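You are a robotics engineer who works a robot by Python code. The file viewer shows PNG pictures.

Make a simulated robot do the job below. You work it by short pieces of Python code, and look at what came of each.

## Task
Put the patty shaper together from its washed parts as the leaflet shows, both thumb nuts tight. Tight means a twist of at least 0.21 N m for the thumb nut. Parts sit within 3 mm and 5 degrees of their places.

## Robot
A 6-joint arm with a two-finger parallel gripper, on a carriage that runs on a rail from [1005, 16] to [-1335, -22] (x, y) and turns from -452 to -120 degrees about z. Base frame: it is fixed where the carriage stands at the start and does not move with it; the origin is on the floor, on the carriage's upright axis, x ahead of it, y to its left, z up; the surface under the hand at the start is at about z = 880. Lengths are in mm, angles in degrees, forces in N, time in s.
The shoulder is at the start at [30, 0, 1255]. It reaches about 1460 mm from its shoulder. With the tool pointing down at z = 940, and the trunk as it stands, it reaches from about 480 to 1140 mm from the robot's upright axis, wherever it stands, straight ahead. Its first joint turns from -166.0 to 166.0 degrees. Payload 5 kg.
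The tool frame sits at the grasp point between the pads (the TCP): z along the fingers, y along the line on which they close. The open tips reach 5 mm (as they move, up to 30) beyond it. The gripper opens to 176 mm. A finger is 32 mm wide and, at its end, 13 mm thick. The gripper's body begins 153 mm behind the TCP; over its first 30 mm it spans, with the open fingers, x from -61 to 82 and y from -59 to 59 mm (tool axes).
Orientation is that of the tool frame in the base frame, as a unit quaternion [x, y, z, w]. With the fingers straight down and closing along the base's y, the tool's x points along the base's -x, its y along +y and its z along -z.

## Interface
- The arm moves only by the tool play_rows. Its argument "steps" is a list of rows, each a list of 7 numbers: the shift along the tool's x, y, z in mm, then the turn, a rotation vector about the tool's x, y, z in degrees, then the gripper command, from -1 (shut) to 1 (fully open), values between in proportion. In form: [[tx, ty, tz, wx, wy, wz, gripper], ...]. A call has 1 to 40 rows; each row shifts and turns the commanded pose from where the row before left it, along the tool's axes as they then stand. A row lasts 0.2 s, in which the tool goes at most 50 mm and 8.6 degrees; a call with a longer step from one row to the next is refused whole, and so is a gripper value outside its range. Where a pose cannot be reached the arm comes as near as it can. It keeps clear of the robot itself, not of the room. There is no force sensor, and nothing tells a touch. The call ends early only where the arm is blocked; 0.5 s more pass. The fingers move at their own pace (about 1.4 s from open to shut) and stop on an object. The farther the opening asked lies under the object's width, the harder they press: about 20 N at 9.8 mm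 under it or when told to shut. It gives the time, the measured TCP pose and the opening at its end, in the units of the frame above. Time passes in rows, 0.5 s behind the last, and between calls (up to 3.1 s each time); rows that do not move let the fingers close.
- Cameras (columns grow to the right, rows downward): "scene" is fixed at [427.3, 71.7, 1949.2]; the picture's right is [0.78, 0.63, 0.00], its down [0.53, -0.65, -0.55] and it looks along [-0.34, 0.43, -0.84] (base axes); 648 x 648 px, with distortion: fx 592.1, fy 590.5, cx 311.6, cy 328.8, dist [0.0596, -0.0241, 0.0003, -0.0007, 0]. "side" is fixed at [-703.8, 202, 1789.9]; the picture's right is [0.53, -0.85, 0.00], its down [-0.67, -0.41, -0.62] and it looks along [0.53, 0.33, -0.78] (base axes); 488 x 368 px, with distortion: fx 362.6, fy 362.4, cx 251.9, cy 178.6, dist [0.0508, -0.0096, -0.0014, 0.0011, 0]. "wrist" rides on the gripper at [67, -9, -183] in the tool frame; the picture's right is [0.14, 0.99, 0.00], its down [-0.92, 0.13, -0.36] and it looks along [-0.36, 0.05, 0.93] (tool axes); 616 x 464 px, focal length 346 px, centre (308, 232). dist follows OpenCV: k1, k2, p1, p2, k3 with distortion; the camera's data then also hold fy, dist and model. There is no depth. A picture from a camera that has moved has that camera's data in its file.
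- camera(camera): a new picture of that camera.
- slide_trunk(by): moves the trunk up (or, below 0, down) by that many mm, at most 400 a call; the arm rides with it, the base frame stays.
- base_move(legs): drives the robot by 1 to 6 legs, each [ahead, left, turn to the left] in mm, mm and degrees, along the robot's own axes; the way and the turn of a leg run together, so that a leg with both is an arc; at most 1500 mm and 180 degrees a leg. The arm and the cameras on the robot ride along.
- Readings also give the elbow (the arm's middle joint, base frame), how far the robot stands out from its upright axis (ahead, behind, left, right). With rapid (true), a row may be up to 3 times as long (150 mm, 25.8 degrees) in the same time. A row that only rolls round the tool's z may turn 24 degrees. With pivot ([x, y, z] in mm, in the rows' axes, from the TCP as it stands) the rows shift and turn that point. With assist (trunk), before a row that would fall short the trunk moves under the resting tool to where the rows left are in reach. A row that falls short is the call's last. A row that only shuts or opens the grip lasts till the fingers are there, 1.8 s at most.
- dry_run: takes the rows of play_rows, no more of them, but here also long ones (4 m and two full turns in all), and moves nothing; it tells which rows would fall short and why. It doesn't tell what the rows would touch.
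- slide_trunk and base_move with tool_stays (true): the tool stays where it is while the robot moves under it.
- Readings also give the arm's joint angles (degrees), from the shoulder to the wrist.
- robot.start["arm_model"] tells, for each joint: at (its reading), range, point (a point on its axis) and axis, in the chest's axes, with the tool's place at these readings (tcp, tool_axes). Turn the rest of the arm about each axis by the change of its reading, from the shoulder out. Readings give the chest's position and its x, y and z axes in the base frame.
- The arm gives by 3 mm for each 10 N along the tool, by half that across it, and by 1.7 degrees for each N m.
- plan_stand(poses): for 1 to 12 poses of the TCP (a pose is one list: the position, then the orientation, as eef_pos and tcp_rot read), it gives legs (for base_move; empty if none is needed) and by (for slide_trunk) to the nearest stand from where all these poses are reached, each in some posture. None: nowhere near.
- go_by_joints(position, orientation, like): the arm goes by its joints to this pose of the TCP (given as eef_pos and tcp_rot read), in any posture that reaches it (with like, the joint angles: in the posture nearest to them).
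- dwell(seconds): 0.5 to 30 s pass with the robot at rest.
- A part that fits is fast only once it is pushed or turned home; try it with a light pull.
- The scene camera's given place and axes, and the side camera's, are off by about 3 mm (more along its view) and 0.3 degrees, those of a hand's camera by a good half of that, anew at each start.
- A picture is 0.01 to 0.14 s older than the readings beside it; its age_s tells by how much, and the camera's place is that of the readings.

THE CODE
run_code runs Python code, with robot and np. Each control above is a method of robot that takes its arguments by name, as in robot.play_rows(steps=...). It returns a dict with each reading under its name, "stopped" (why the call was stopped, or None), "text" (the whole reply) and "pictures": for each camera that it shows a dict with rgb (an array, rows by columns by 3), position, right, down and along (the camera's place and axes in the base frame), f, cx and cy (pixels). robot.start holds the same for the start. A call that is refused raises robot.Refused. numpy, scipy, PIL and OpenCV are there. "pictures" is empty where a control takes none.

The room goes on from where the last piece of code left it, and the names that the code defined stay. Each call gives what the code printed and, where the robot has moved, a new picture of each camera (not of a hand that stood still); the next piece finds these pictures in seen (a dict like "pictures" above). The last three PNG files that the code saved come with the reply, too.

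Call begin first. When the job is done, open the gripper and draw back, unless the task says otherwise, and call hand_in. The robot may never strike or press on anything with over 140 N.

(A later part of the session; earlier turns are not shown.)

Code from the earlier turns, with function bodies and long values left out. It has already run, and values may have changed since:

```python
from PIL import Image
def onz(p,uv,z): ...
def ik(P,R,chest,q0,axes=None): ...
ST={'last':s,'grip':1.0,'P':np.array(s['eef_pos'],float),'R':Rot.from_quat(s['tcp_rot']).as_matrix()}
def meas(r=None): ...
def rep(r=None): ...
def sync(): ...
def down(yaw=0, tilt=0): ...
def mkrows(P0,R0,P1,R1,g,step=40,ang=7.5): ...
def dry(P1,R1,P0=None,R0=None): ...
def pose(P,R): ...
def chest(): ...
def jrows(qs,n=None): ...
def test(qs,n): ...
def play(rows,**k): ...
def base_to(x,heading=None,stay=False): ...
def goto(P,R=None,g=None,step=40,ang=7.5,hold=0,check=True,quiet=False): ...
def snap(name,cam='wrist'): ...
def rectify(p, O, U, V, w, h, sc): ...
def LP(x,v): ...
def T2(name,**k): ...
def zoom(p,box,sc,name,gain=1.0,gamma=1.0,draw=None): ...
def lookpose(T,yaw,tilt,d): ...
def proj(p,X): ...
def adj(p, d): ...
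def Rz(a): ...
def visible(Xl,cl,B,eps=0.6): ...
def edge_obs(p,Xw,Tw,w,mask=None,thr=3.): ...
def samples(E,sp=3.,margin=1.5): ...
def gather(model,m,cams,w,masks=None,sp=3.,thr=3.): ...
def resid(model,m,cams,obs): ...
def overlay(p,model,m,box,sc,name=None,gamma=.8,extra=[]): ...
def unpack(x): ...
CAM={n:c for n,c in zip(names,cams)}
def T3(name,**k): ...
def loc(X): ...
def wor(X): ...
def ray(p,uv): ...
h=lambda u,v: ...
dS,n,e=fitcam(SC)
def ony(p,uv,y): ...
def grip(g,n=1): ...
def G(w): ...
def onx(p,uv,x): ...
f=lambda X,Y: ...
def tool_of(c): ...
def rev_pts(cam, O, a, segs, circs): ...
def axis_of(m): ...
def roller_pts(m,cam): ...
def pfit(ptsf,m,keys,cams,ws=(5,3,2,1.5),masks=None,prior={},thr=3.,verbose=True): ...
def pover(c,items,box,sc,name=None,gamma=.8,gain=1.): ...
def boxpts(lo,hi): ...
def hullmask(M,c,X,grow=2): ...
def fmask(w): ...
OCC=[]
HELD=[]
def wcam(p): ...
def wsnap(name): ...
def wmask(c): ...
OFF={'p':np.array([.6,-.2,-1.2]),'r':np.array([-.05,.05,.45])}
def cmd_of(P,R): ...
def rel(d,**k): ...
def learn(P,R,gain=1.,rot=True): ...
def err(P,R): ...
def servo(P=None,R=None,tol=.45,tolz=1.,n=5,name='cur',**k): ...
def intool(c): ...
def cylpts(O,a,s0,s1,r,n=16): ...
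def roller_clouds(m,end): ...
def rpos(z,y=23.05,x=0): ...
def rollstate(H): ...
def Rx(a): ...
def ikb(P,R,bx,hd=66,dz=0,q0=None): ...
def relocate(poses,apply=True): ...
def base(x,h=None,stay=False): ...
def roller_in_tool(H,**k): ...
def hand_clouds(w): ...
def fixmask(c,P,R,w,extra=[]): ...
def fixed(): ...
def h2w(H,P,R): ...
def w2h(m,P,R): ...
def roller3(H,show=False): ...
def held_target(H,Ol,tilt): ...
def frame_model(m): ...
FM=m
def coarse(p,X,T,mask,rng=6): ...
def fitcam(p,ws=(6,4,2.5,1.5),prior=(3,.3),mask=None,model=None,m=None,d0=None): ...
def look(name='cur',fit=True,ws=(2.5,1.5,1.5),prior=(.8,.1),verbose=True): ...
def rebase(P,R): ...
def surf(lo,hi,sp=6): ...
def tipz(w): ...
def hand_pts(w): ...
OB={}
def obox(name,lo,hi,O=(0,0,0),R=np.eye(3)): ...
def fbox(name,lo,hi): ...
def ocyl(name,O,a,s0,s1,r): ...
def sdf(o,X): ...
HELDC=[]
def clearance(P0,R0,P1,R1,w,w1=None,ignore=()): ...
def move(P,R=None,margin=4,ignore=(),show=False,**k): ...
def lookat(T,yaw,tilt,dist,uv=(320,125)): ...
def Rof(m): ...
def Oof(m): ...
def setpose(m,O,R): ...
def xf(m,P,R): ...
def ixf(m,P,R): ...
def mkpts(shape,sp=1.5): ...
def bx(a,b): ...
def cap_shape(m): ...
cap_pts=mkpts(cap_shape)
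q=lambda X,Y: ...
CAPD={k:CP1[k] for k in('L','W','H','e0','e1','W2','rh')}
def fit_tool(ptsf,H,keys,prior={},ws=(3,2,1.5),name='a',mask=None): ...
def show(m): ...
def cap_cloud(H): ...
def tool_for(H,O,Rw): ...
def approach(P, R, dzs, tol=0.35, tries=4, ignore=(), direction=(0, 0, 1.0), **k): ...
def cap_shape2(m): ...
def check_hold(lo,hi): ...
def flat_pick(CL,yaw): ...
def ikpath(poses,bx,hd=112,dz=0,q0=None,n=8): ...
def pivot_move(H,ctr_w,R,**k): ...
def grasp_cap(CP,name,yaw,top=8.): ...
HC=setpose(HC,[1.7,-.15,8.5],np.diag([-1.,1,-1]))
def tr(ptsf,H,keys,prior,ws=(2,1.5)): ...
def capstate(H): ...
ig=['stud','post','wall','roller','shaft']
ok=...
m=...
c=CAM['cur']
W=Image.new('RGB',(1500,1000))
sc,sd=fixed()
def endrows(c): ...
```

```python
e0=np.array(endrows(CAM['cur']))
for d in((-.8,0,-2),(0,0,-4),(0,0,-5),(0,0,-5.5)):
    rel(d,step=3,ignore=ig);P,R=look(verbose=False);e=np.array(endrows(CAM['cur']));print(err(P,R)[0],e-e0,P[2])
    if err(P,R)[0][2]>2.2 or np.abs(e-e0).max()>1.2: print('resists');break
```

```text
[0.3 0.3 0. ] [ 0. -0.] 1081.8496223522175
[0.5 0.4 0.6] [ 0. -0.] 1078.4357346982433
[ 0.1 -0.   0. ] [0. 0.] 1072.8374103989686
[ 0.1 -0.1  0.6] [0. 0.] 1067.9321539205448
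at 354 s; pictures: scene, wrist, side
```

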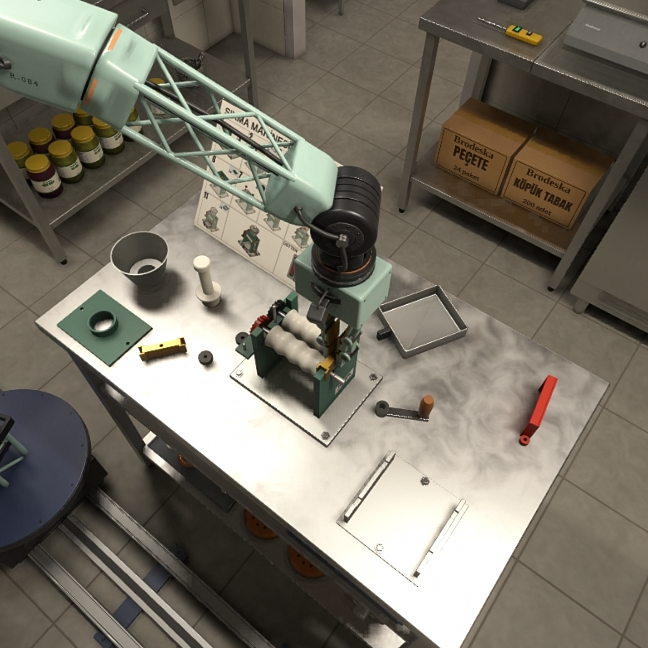

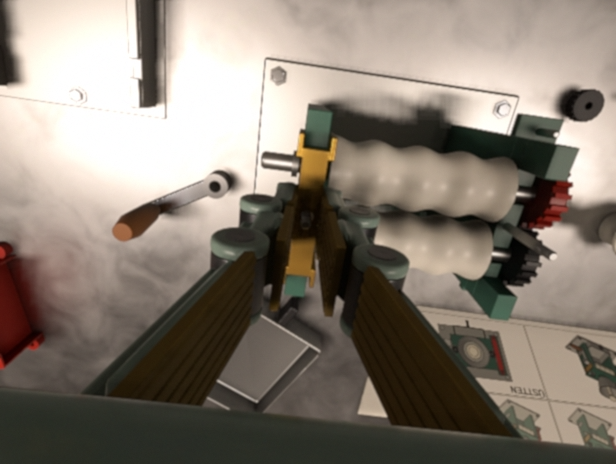

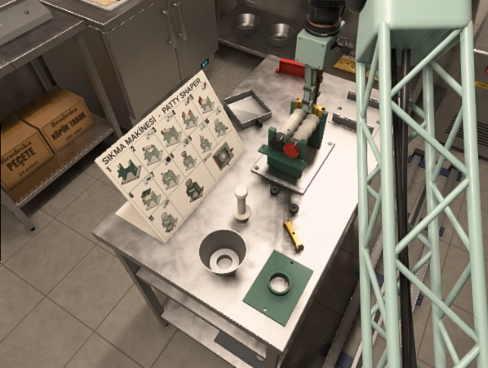

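```python
rel([0,0,-1.5],ignore=ig)
grip(G(26));HELDC.clear();HELD.clear();rel([0,0,50],step=12,ignore=ig)
move(wor([40,-30,1125]),down(91),g=G(110),hold=4)
P,R=look('a');c=CAM['a'];sc,sd=fixed()
CR=setpose(dict(CAPD),wor([72,0,1048.6]),Rz(91))
m=pfit(cap_pts,CR,['x','y','z','ry','rz'],[c,sc,sd],masks=[fmask(110),None,None],ws=(3,2,1.5));print(loc(Oof(m)))
pover(sc,[(cap_pts,m)],(290,310,400,410),9,'a.png');pover(c,[(cap_pts,m)],(180,110,330,320),5,'b.png')
```

```text
a tool [97.31, 481.37, 1126.58] -cmd [-2.08, -0.24, 0.34] rot-cmd [0.17, -0.06, -0.01] ([0.91, 1.12, -0.2], 182, np.float64(0.2))
{'x': 129.82, 'y': 512.57, 'z': 1047.29, 'ry': 0.73, 'rz': -0.15} n 642 med 0.31
[  72.7    0.2 1047.3]
at 358 s; pictures: scene, wrist, side, a.png, b.png
```

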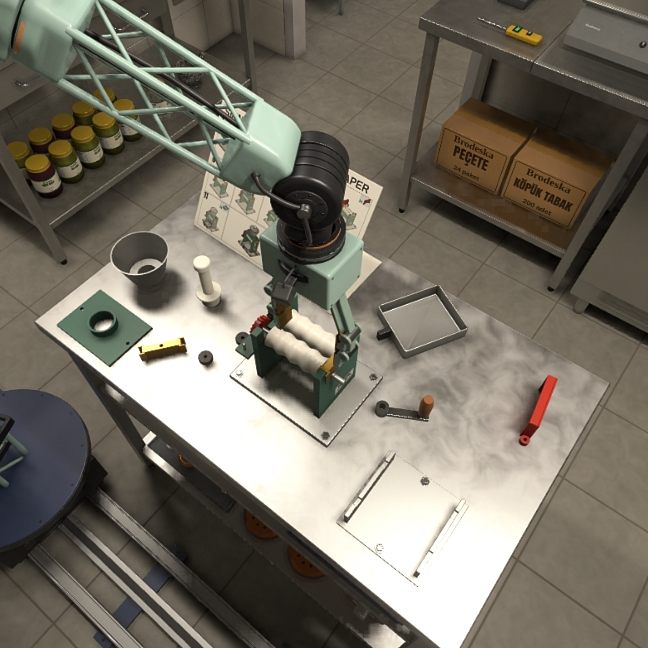

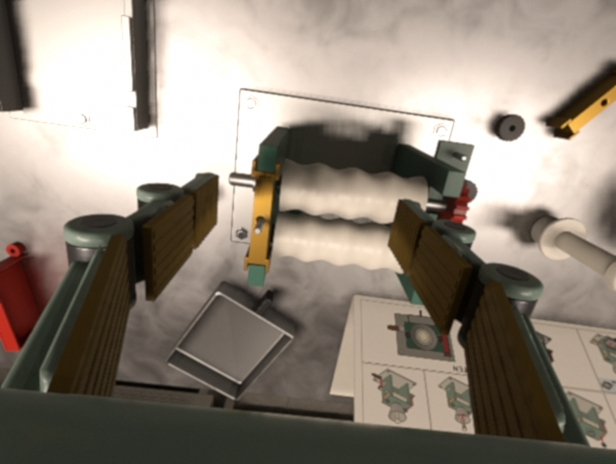

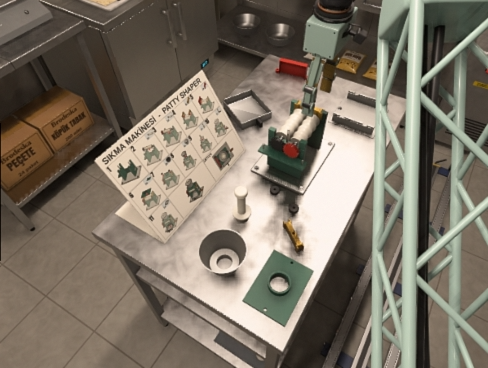

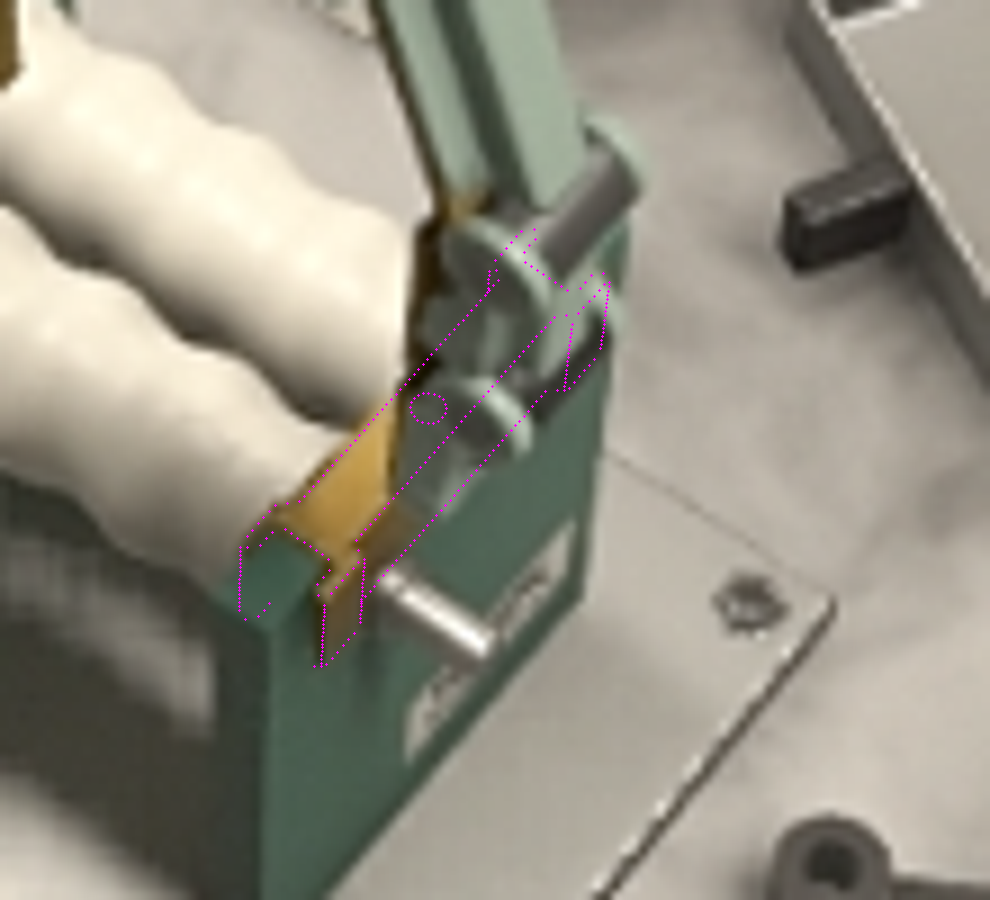

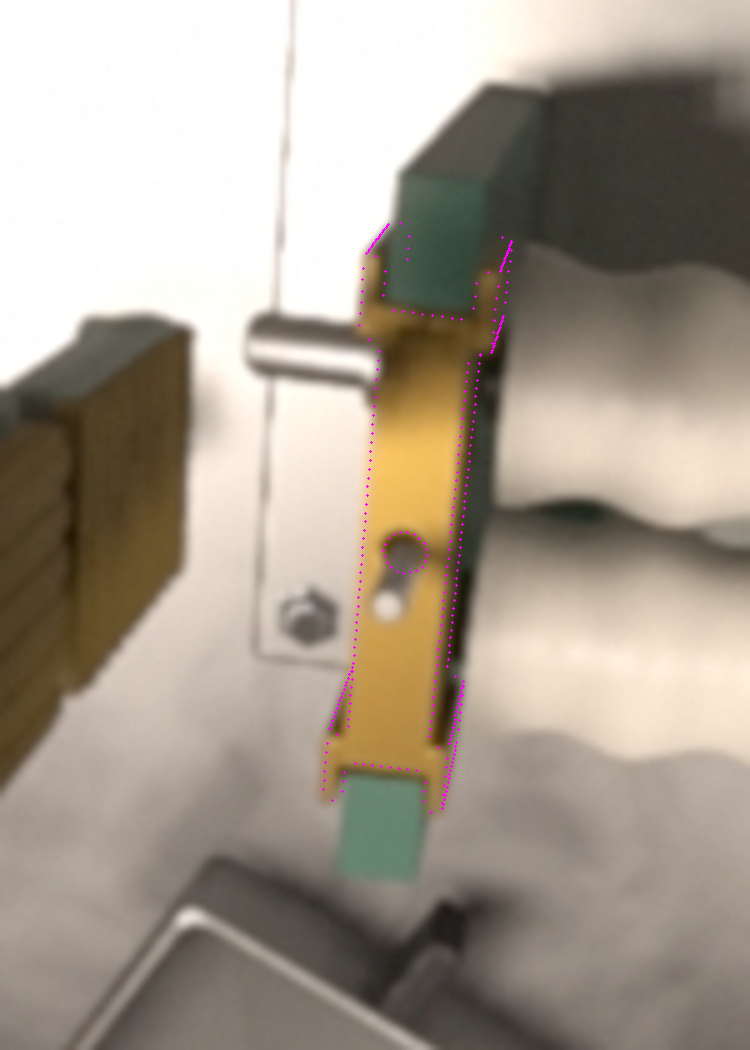

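```python
fbox('capR',(61.5,-47,1020),(82.5,47,1049));OCC.append(boxpts((61.5,-47,1020),(82.5,47,1049))@Rz(1).T+[FM['x'],FM['y'],0])
move([0,420,1140],down(70),g=G(70),margin=10)
base(-745)
relocate([(wor([-30,-60,1140]),down(70))])
move([-170,380,1080],down(50),margin=15)
cs=[]
for yw_,tl in((50,0),(130,10)):
    P,R=lookat([-217,374,905],yw_,tl,300);move(P,R,hold=2,margin=12,show=True);cs.append(wsnap('C%d'%len(cs)))
sc,sd=fixed();a_,b_=onz(sc,(140,349),908),onz(sc,(186,341),908);print(a_,b_)
CP2=setpose(dict(CAPD),(a_+b_)/2,Rz(np.degrees(np.arctan2(*(b_-a_)[[1,0]]))))
CP2=pfit(cap_pts,CP2,['x','y','rz'],cs+[sc],masks=[fmask(70)]*2+[None],ws=(7,5,3))
CP2=pfit(cap_pts,CP2,['x','y','z','rz'],cs+[sc],masks=[fmask(70)]*2+[None],ws=(3,2,1.5));print(show(CP2))
W=Image.new('RGB',(1440,640))
for i in range(2): W.paste(pover(cs[i],[(cap_pts,CP2)],(230,45,410,205),4),(720*i,0))
W.save('a.png')
```

```text
['robot x, y, heading: [-746.6, -11.0, 112.2]', 'chest position: [-742.6, -12.8, 1254.9]']
t 360.4 pos [ -65.3  419.2 1140.2] cmd [ -65.3  419.2 1140.2] drot [0.0, 0.0, 0.0] open 69.8 q [82.4, 35.8, 0.0, 96.2, 0.6, 47.8, -40.2] stop None
reloc t [1.4, -0.28, 1.14] r [-0.18, 0.04, -0.08] 134 0.2 OFF [-1.7  1.5  1.1] [-0.16, -0.09, -0.05]
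clear [(52.0, 'pusher'), (84.2, 'cap2')]
clear [(52.1, 'pusher'), (69.7, 'hopper'), (83.3, 'cap2')]
[-240.1  338.8  908. ] [-181.3  411.1  908. ]
{'x': -213.09, 'y': 372.92, 'rz': 2.65} n 798 med 0.44
{'x': -213.24, 'y': 372.92, 'z': 907.19, 'rz': 2.62} n 760 med 0.4
([-213.24, 372.92, 907.19], [0.0, 0.0, 53.5])
at 367 s; pictures: scene, wrist, side, a.png
```

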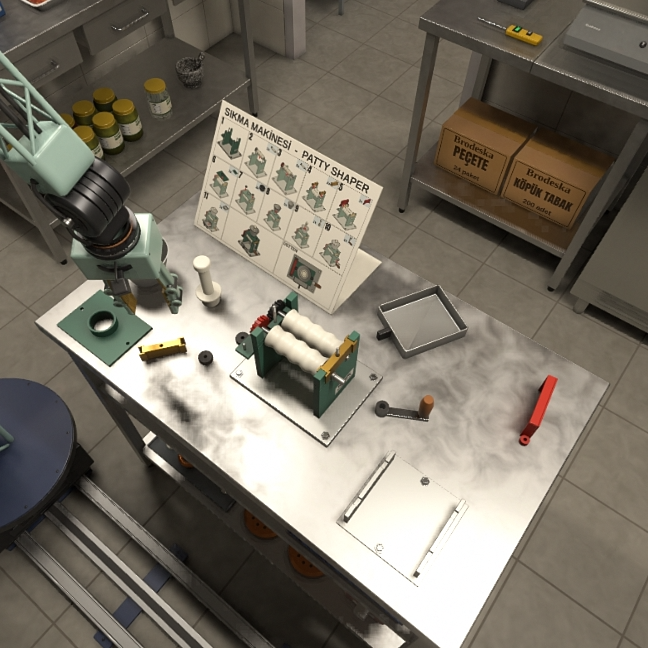

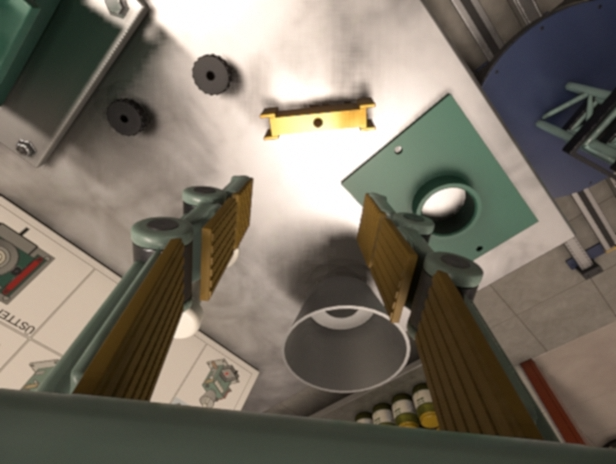

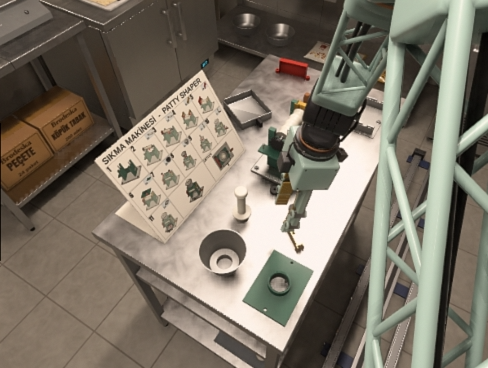

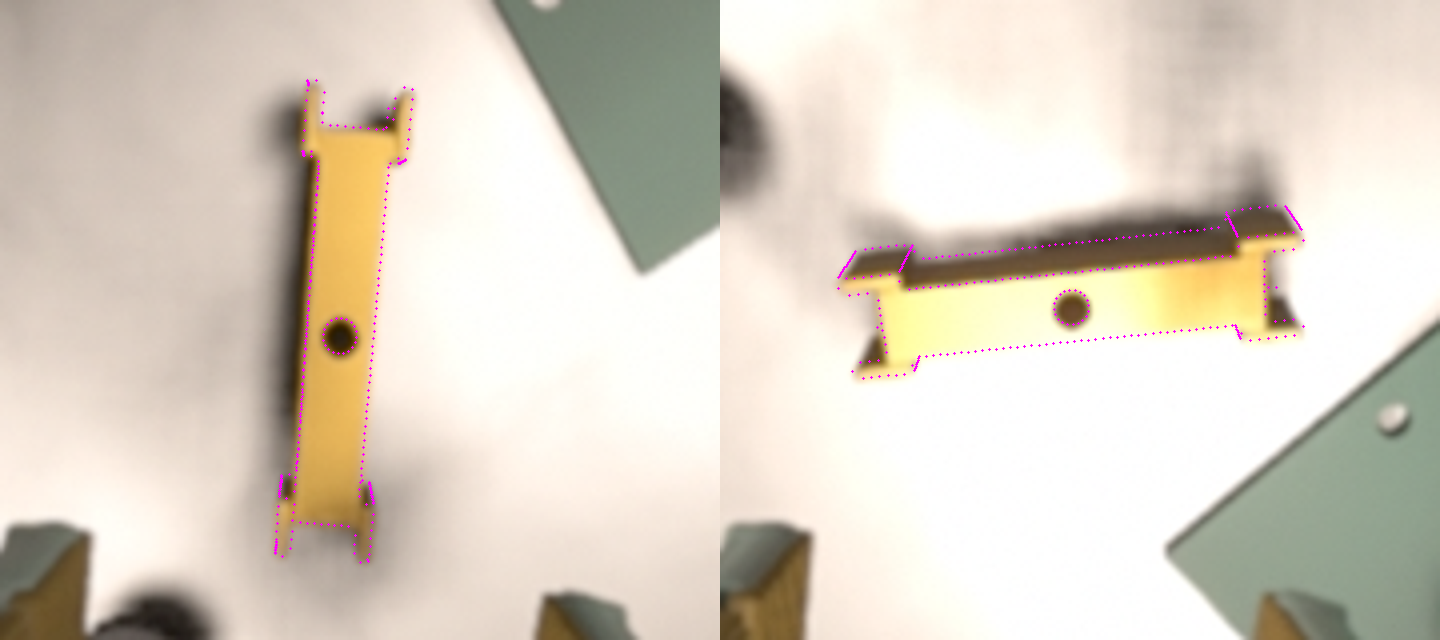

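```python
CP2=setpose(CP2,[CP2['x'],CP2['y'],908.5],Rof(CP2));obox('cap2',(-48,-10.5,870),(48,10.5,909),(-213.2,372.9,0),Rz(53.5))
H,c=grasp_cap(CP2,'cap2',53.5)
print(grip(-1));del OB['cap2'];rel([0,0,15],step=5,ignore=['table'],hold=1);check_hold(11,16)
H0=setpose(H,[H['x'],0,H['z']],np.diag([-1.,1,-1]))
NOM=np.zeros((464,616),np.uint8)
HC,t,c=fit_tool(cap_pts,H0,['x','y','z'],prior={'z':.7},mask=NOM,ws=(2,1.5));print(endrows(c))
HELDC[:]=[cap_cloud(HC)];HELD[:]=[cap_cloud(HC)]
for p_,yw_ in(((-200,373,1000),60),((-150,380,1070),80),((-60,400,1130),91)):
    move(p_,down(yw_),step=12,ang=4,margin=8);check_hold(11,16)
    HC,t,c=fit_tool(cap_pts,HC,['x','y','z'],prior={'z':.5},mask=NOM,ws=(2,1.5));print(endrows(c))
HC=setpose(HC,[HC['x'],-.2,HC['z']],np.diag([-1.,1,-1]))
Pc,Rc=tool_for(HC,wor([-72.05,0,1070.7+28.6]),Rz(FM['yaw']+90))
move(Pc+[0,-10,25],Rc,margin=8,step=15);check_hold(11,16)
P,R=approach(Pc,Rc,[18,12,7,3],tol=.4,tries=5);check_hold(11,16);print(endrows(CAM['cur']))
W_=xf(HC,P,R);print(loc(Oof(W_)),loc(Oof(W_)-28.6*Rof(W_)[:,2]))
sc,sd=fixed();pover(sc,[(cap_pts,W_)],(220,240,330,350),9,'a.png');overlay(CAM['cur'],frame_model,FM,(70,30,450,380),3,'b.png')
```

```text
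cap in tool ([0.35, 0.75, 39.74], [-179.91, -0.23, 179.66])
cap in tool ([0.67, 0.99, 16.52], [-179.97, -0.21, -179.79])
cap in tool ([1.31, 0.16, 8.46], [-179.9, -0.18, -179.8])
14.0
{'x': 0.93, 'y': -0.19, 'z': 9.35} n 237 med 0.22
[np.float64(150.97), np.float64(275.91)]
{'x': 0.95, 'y': -0.32, 'z': 9.54} n 234 med 0.3
[np.float64(151.07), np.float64(275.96)]
{'x': 0.99, 'y': -0.33, 'z': 9.73} n 238 med 0.41
[np.float64(151.08), np.float64(276.08)]
{'x': 0.95, 'y': -0.28, 'z': 9.78} n 226 med 0.34
[np.float64(151.05), np.float64(276.17)]
 dz 18 err [0.4, -3.24, -1.33] [0.41, -0.16, 0.03] ([-1.29, 0.78, 0.84], 195, np.float64(0.2))
 dz 12 err [-0.1, 0.98, 1.3] [-0.06, 0.11, 0.04] ([0.13, -0.03, -0.12], 199, np.float64(0.22))
 dz 7 err [0.21, 0.78, 0.19] [0.03, 0.19, 0.06] ([-0.34, 0.76, -0.46], 196, np.float64(0.22))
 dz 3 err [-0.05, -0.38, -0.1] [-0.42, -0.14, -0.48] ([-1.23, 0.46, -0.67], 195, np.float64(0.22))
 dz 3 err [1.06, -0.08, -0.48] [0.02, 0.27, 0.05] ([-1.54, 0.81, -0.25], 198, np.float64(0.23))
 dz 3 err [-1.13, -0.77, 0.23] [0.34, -0.3, 0.03] ([-0.05, -1.11, -0.13], 207, np.float64(0.25))
 dz 3 err [-0.31, 0.2, 0.56] [-0.31, -0.26, 0.04] ([1.06, 0.31, 0.53], 195, np.float64(0.23))
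[np.float64(150.86), np.float64(275.95)]
[ -72.3    0.2 1102.9] [ -72.2   -0.  1074.3]
at 390 s; pictures: scene, wrist, side, a.png, b.png
```

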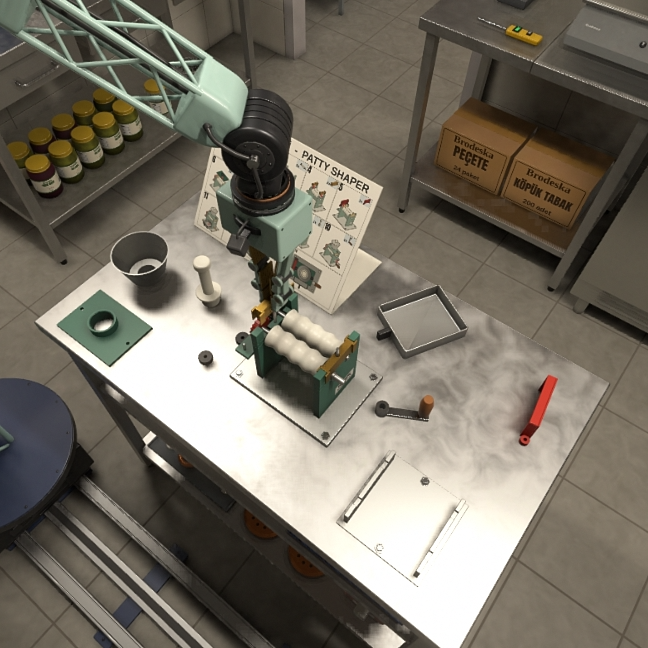

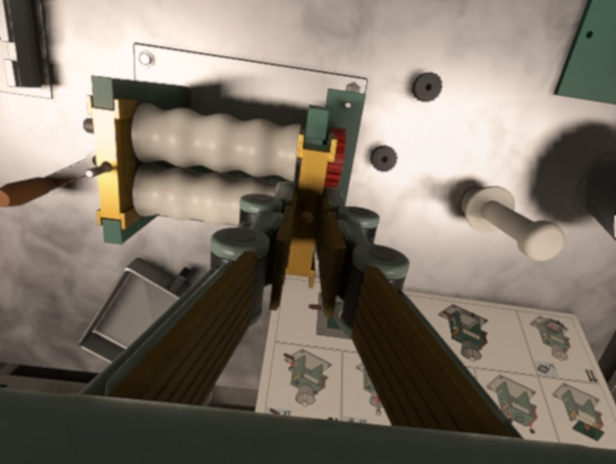

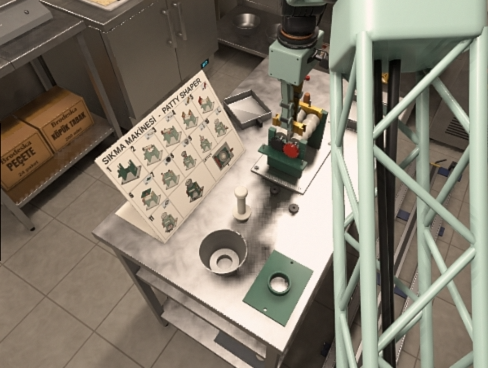

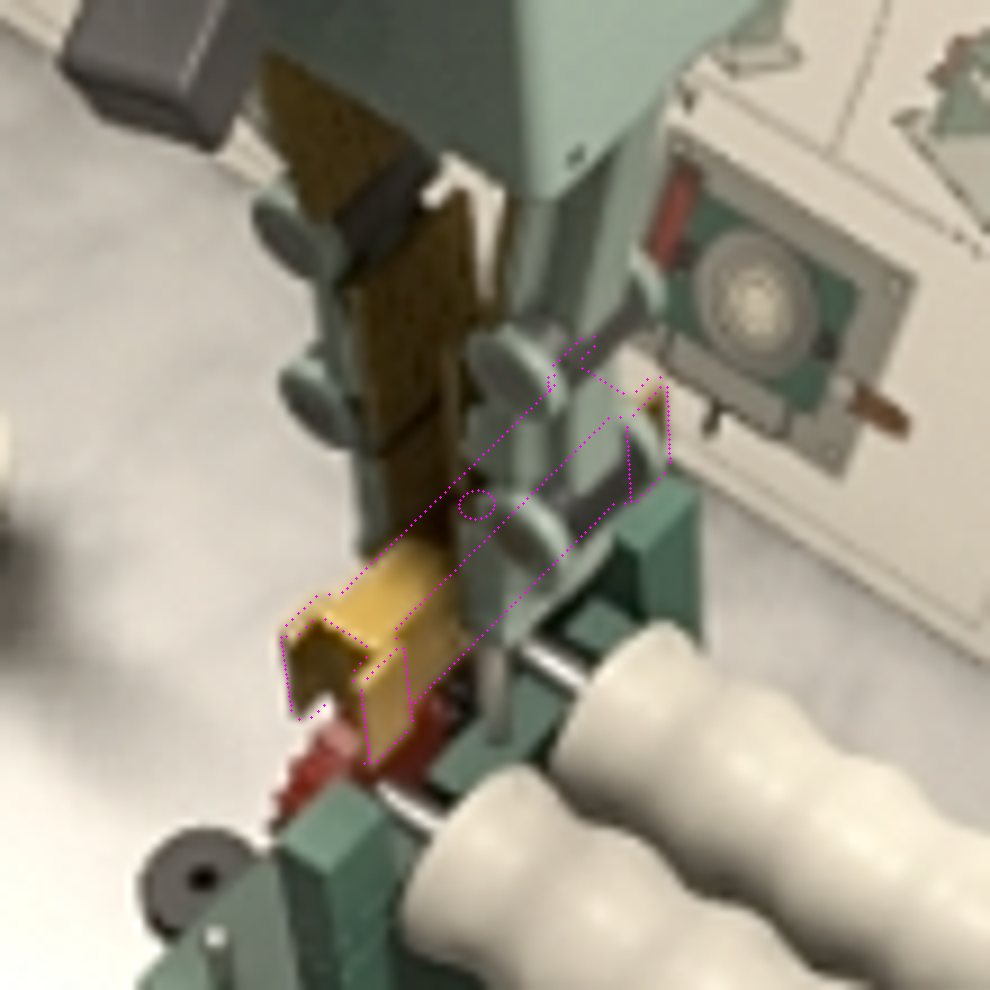

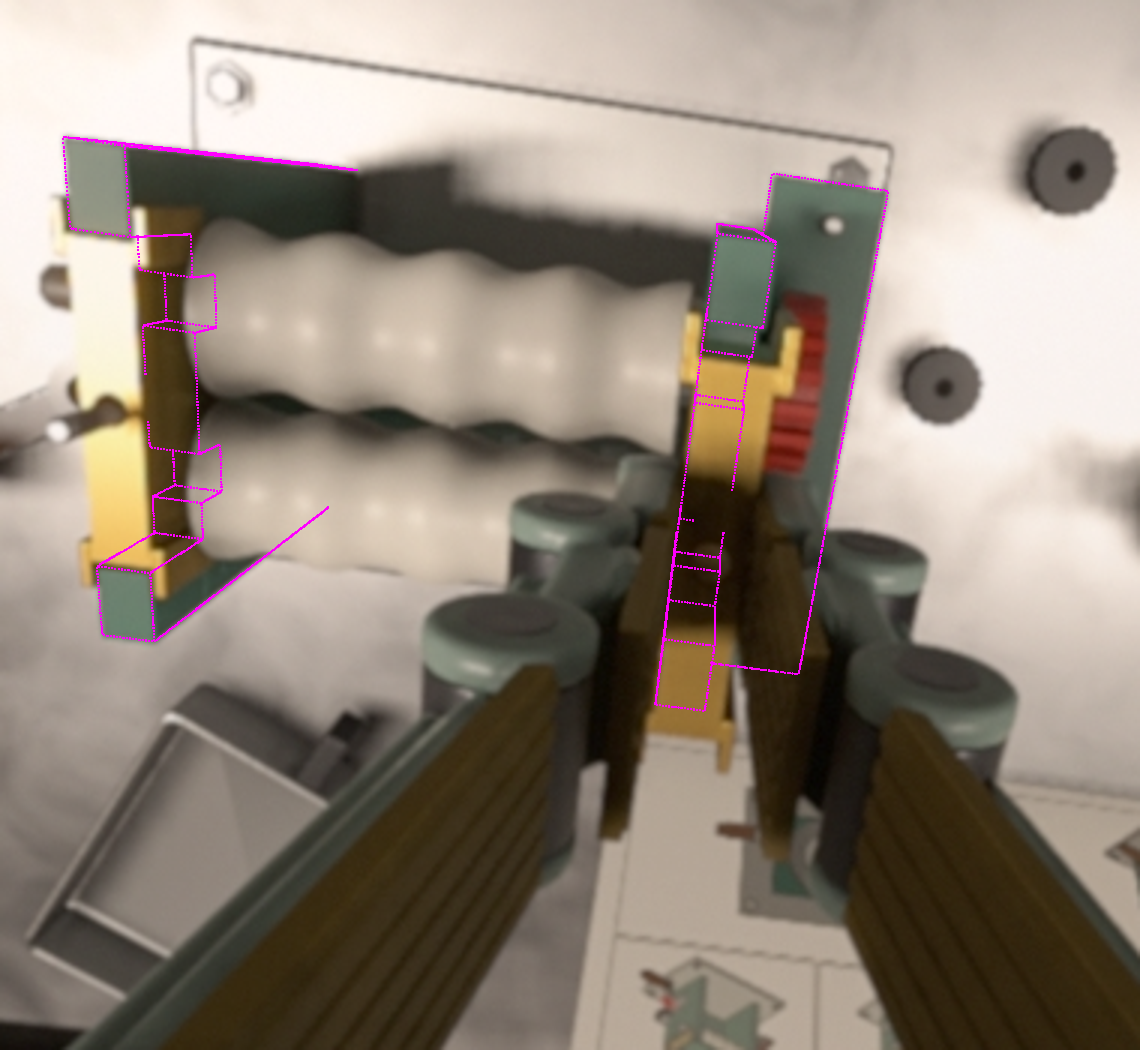

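```python
e0=np.array(endrows(CAM['cur']));ig=['stud','post','wall','roller','shaft','gear'];ok=True
for dz in(-4,-4,-6,-8,-4,-3,-5,-6):
    rel([0,0,dz],step=3,ignore=ig);P,R=look(verbose=False);e=np.array(endrows(CAM['cur']));er=err(P,R)[0];print(er,e-e0,round(P[2],1))
    if er[2]>2.2 or np.abs(e-e0).max()>1.2: print('resists');ok=False;break
    OFF['p'][:2]+=.5*(P[:2]-ST['P'][:2]-OFF['p'][:2])
print(P[2]-28.2)
```

```text
[-0.1  0.5 -0.1] [ 0. -0.] 1108.0
[-0.3  0.3  0.5] [-0.   0.2] 1104.6
[-0.   0.4  1.1] [0.  0.2] 1099.2
[0.  0.6 0.4] [-0.   0.2] 1090.5
[ 0.4  0.6 -0.2] [-0.   0.2] 1085.8
[0.1 0.  1.1] [-0.   0.2] 1084.2
[0.3 0.2 0.8] [-0.1  0.8] 1078.9
[-0.3 -0.2  0.6] [-0.   0.2] 1072.6
1044.4414547290244
at 397 s; pictures: scene, wrist, side
```

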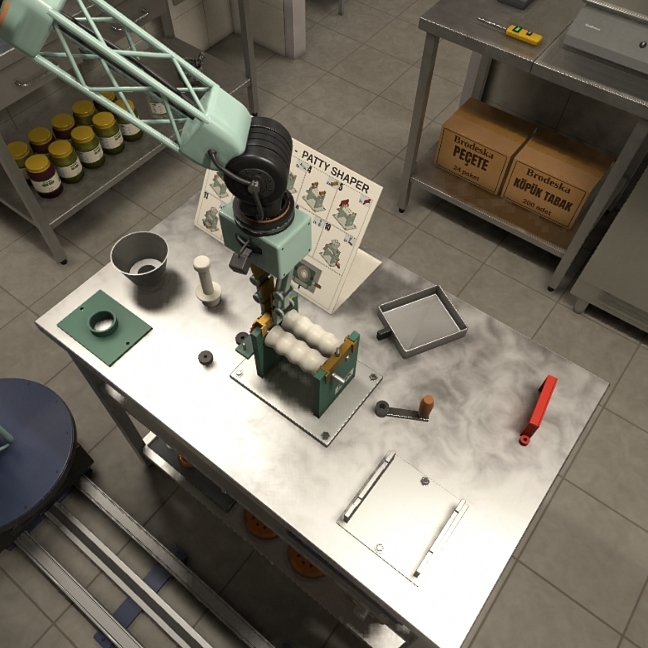

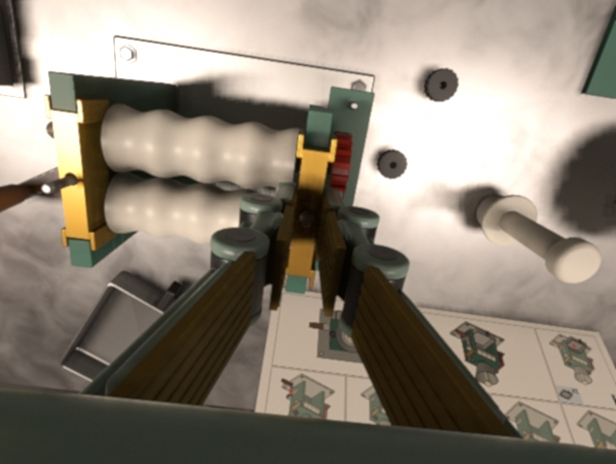

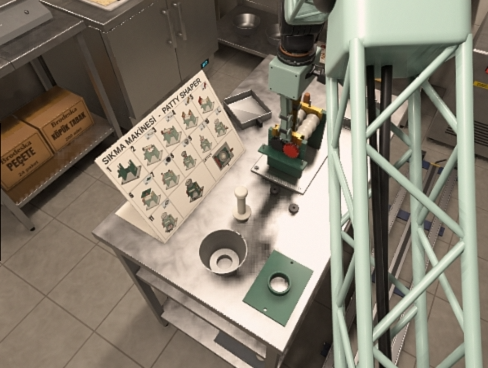

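```python
rel([0,0,-2.5],ignore=ig)
grip(G(26));HELDC.clear();HELD.clear();rel([0,0,50],step=12,ignore=ig)
move(wor([-30,-30,1130]),down(91),g=G(110),hold=4)
P,R=look('a');c=CAM['a'];sc,sd=fixed()
m=pfit(cap_pts,setpose(dict(CAPD),wor([-72,0,1048.6]),Rz(91)),['x','y','z','ry','rz'],[c,sc,sd],masks=[fmask(110),fixmask(sc,P,R,110),fixmask(sd,P,R,110)],ws=(3,2,1.5));print(loc(Oof(m)))
pover(c,[(cap_pts,m)],(290,110,440,320),5,'a.png')
fbox('capL',(-82.5,-47,1020),(-61.5,47,1049));OCC.append(boxpts((-82.5,-47,1020),(-61.5,47,1049))@Rz(1).T+[FM['x'],FM['y'],0])
move([-100,480,1170],down(60),g=G(70),margin=10)
base(-300)
move([400,650,1100],down(40),margin=15)
for i,(yw_,tl) in enumerate(((0,18),(80,5))):
    P,R=lookat([450,727,915],yw_,tl,320);move(P,R,hold=2,margin=12,show=True);wsnap('C%d'%i);rep()
    zoom(CAM['C%d'%i],(210,20,430,230),5,'bc'[i]+'.png',gamma=.7)
```

```text
a tool [27.02, 479.5, 1131.9] -cmd [-1.92, -1.19, 2.53] rot-cmd [-0.05, -0.17, -0.2] ([0.14, -0.33, -0.19], 234, np.float64(0.23))
{'x': -15.23, 'y': 509.66, 'z': 1048.45, 'ry': 0.4, 'rz': -0.68} n 714 med 0.27
[ -72.4   -0.2 1048.4]
['robot x, y, heading: [-300.0, -5.1, 112.6]', 'chest position: [-302.0, -5.9, 1254.7]']
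t 404.9 pos [ 343.3  486.9 1170.5] cmd [ 343.3  486.9 1170.5] drot [0.0, 0.0, 0.0] open 69.7 q [77.2, 35.0, 0.0, 93.7, -0.1, 51.4, -24.6] stop None
clear [(80.2, 'guard')]
t 409.6 pos [ 454.   722.4 1058.2] cmd [ 451.3  721.6 1058.4] drot [0.0, -0.06, 0.0] open 69.7 q [66.0, 53.6, 0.0, 71.0, -18.8, 44.3, 58.8] stop None
clear [(78.6, 'guard')]
t 412.6 pos [ 461.3  759.5 1054.6] cmd [ 461.1  759.1 1054.4] drot [-0.12, -0.04, 0.09] open 69.7 q [69.9, 61.6, 0.0, 50.8, 3.3, 63.5, -38.8] stop None
at 413 s; pictures: scene, wrist, side, a.png, b.png, c.png
```

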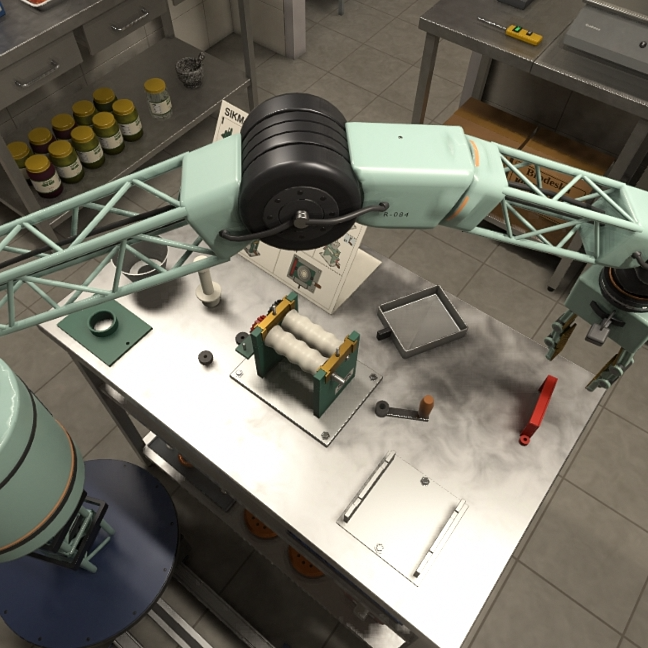

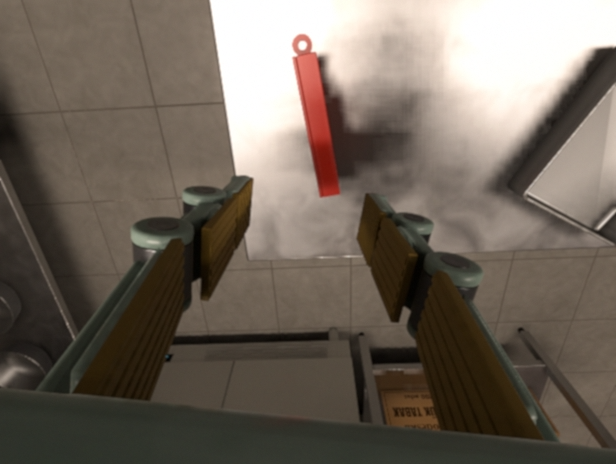

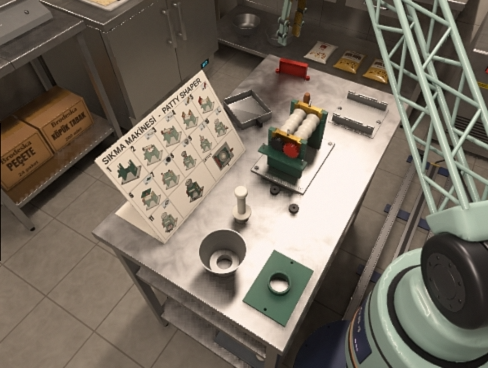

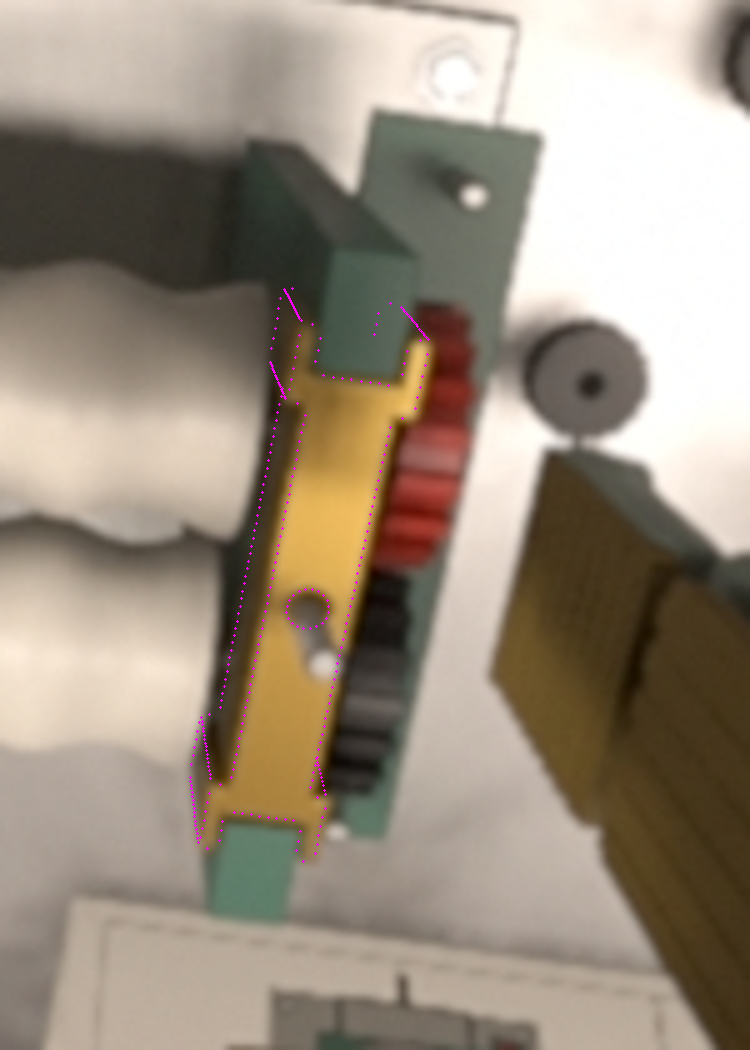

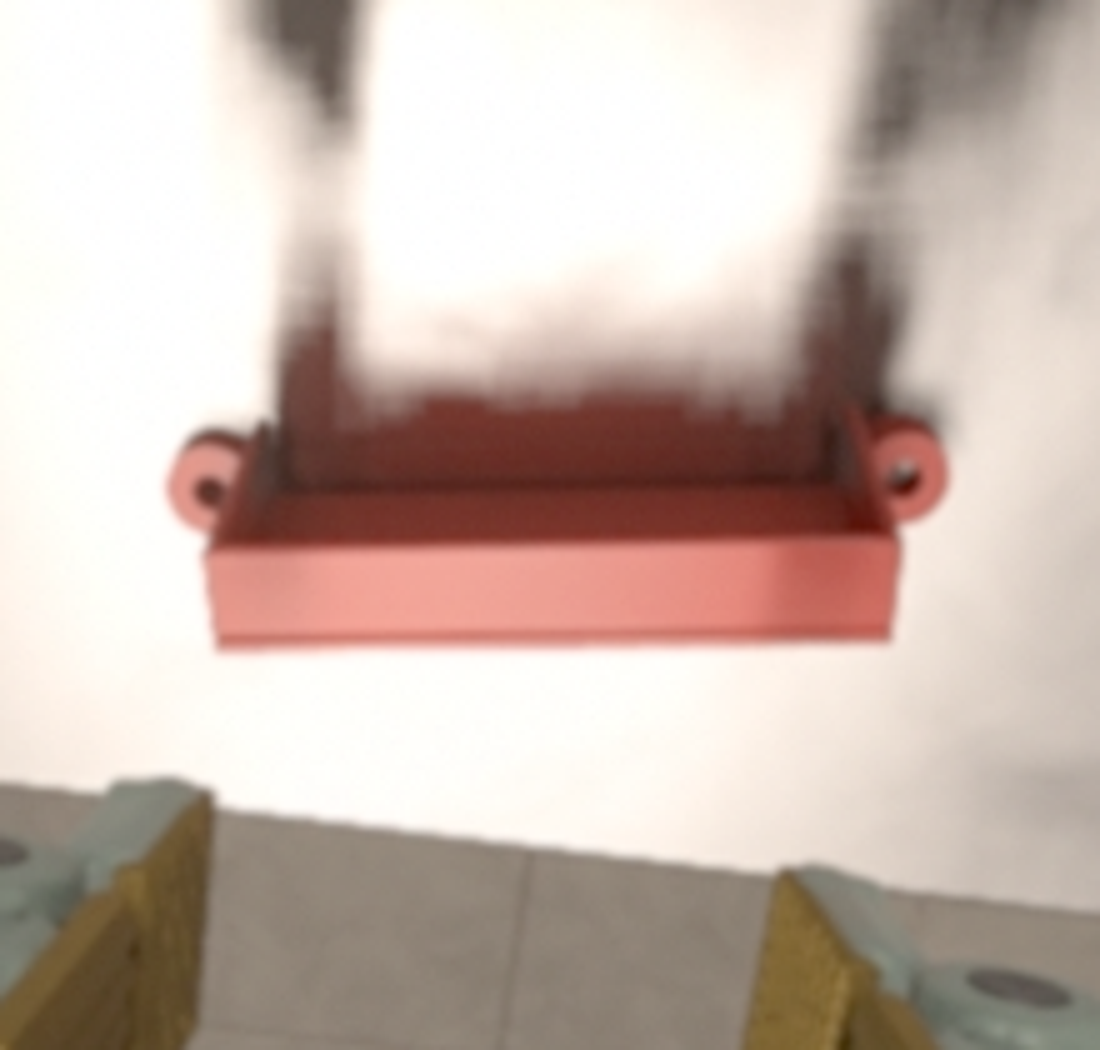

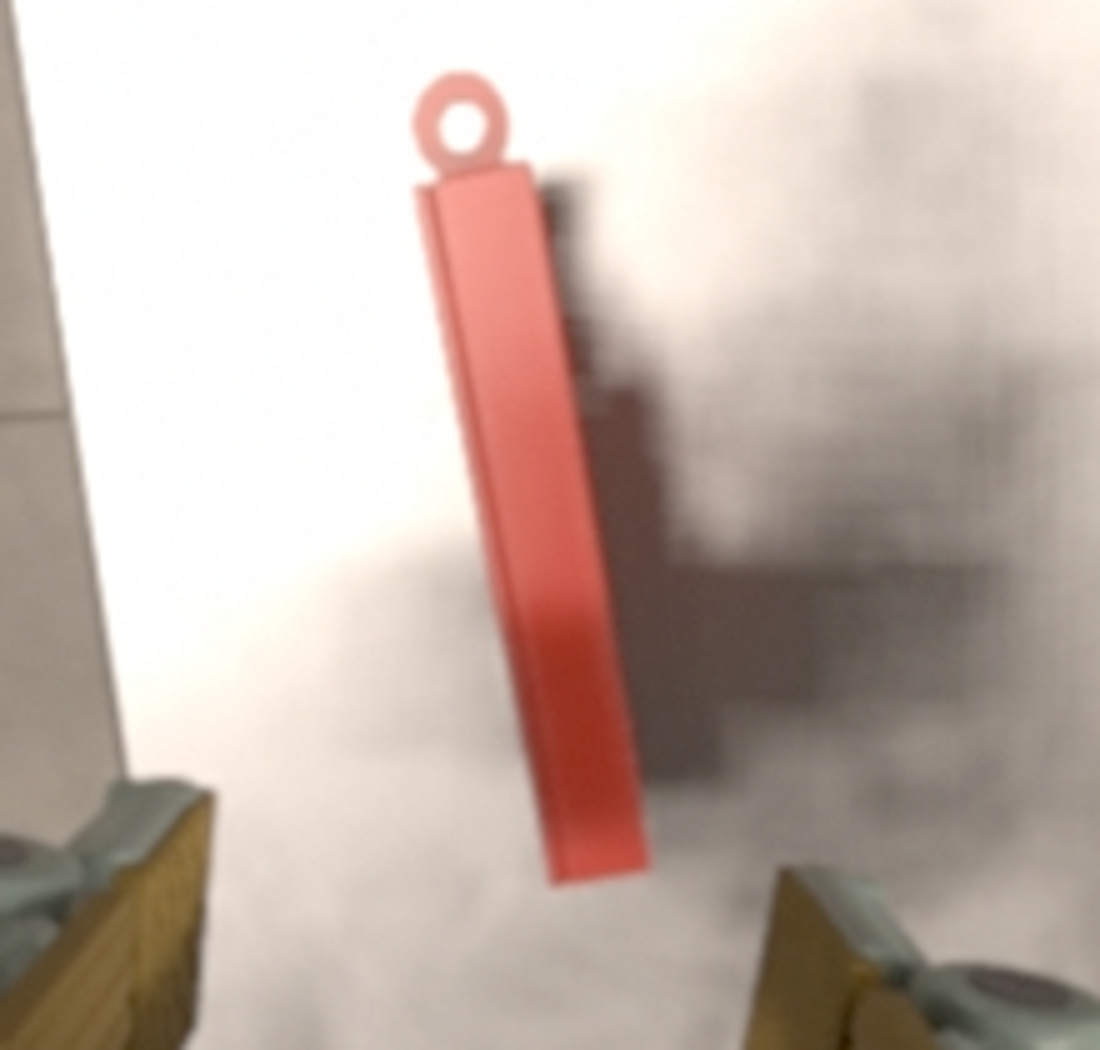

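```python
P,R=lookat([450,727,915],186,12,310);move(P,R,hold=2,margin=12,show=True);wsnap('C2');rep()
q=lambda X,Y:(210+X/5,20+Y/5)
CAM['S']=adj(snap('s','scene'),dS)
T3('top open front',C0=q(207,550),C1=q(527,162));T3('top open back',C0=q(899,538),C1=q(651,870))
T3('top back front',C0=q(217,652),C1=q(416,187));T3('top back back',C0=q(890,643),C1=q(551,886))
T3('lug front',C0=q(209,485),C1=q(463,127))
print(onz(CAM['C0'],q(903,476),892))
zoom(CAM['C2'],(210,20,430,230),5,'c.png',gamma=.7)
```

```text
clear [(70.6, 'guard')]
t 416.1 pos [ 430.2  731.  1047.3] cmd [ 430.6  729.9 1047.8] drot [0.17, -0.15, -0.02] open 69.7 q [71.2, 67.2, 0.0, 39.4, 7.0, 83.0, -146.1] stop None
top open front [453.9 671.3 941.9] local [399.5 153.2 941.9] [[-1.0, -0.4], [-0.3, 1.2]]
top open back [434.5 781.6 944.4] local [382.1 263.8 944.4] [[-0.0, 0.0], [0.0, -0.0]]
top back front [470.4 674.  944.6] local [416.1 155.6 944.6] [[-0.9, -0.3], [-0.2, 1.0]]
top back back [452.2 784.8 943.8] local [399.8 266.8 943.8] [[-0.5, -0.3], [-0.1, 0.5]]
lug front [464.4 663.8 889.9] local [409.9 145.5 889.9] [[-0.2, -0.1], [-0.0, 0.2]]
[442.8 792.3 892. ]
at 416 s; pictures: scene, wrist, side, c.png
```

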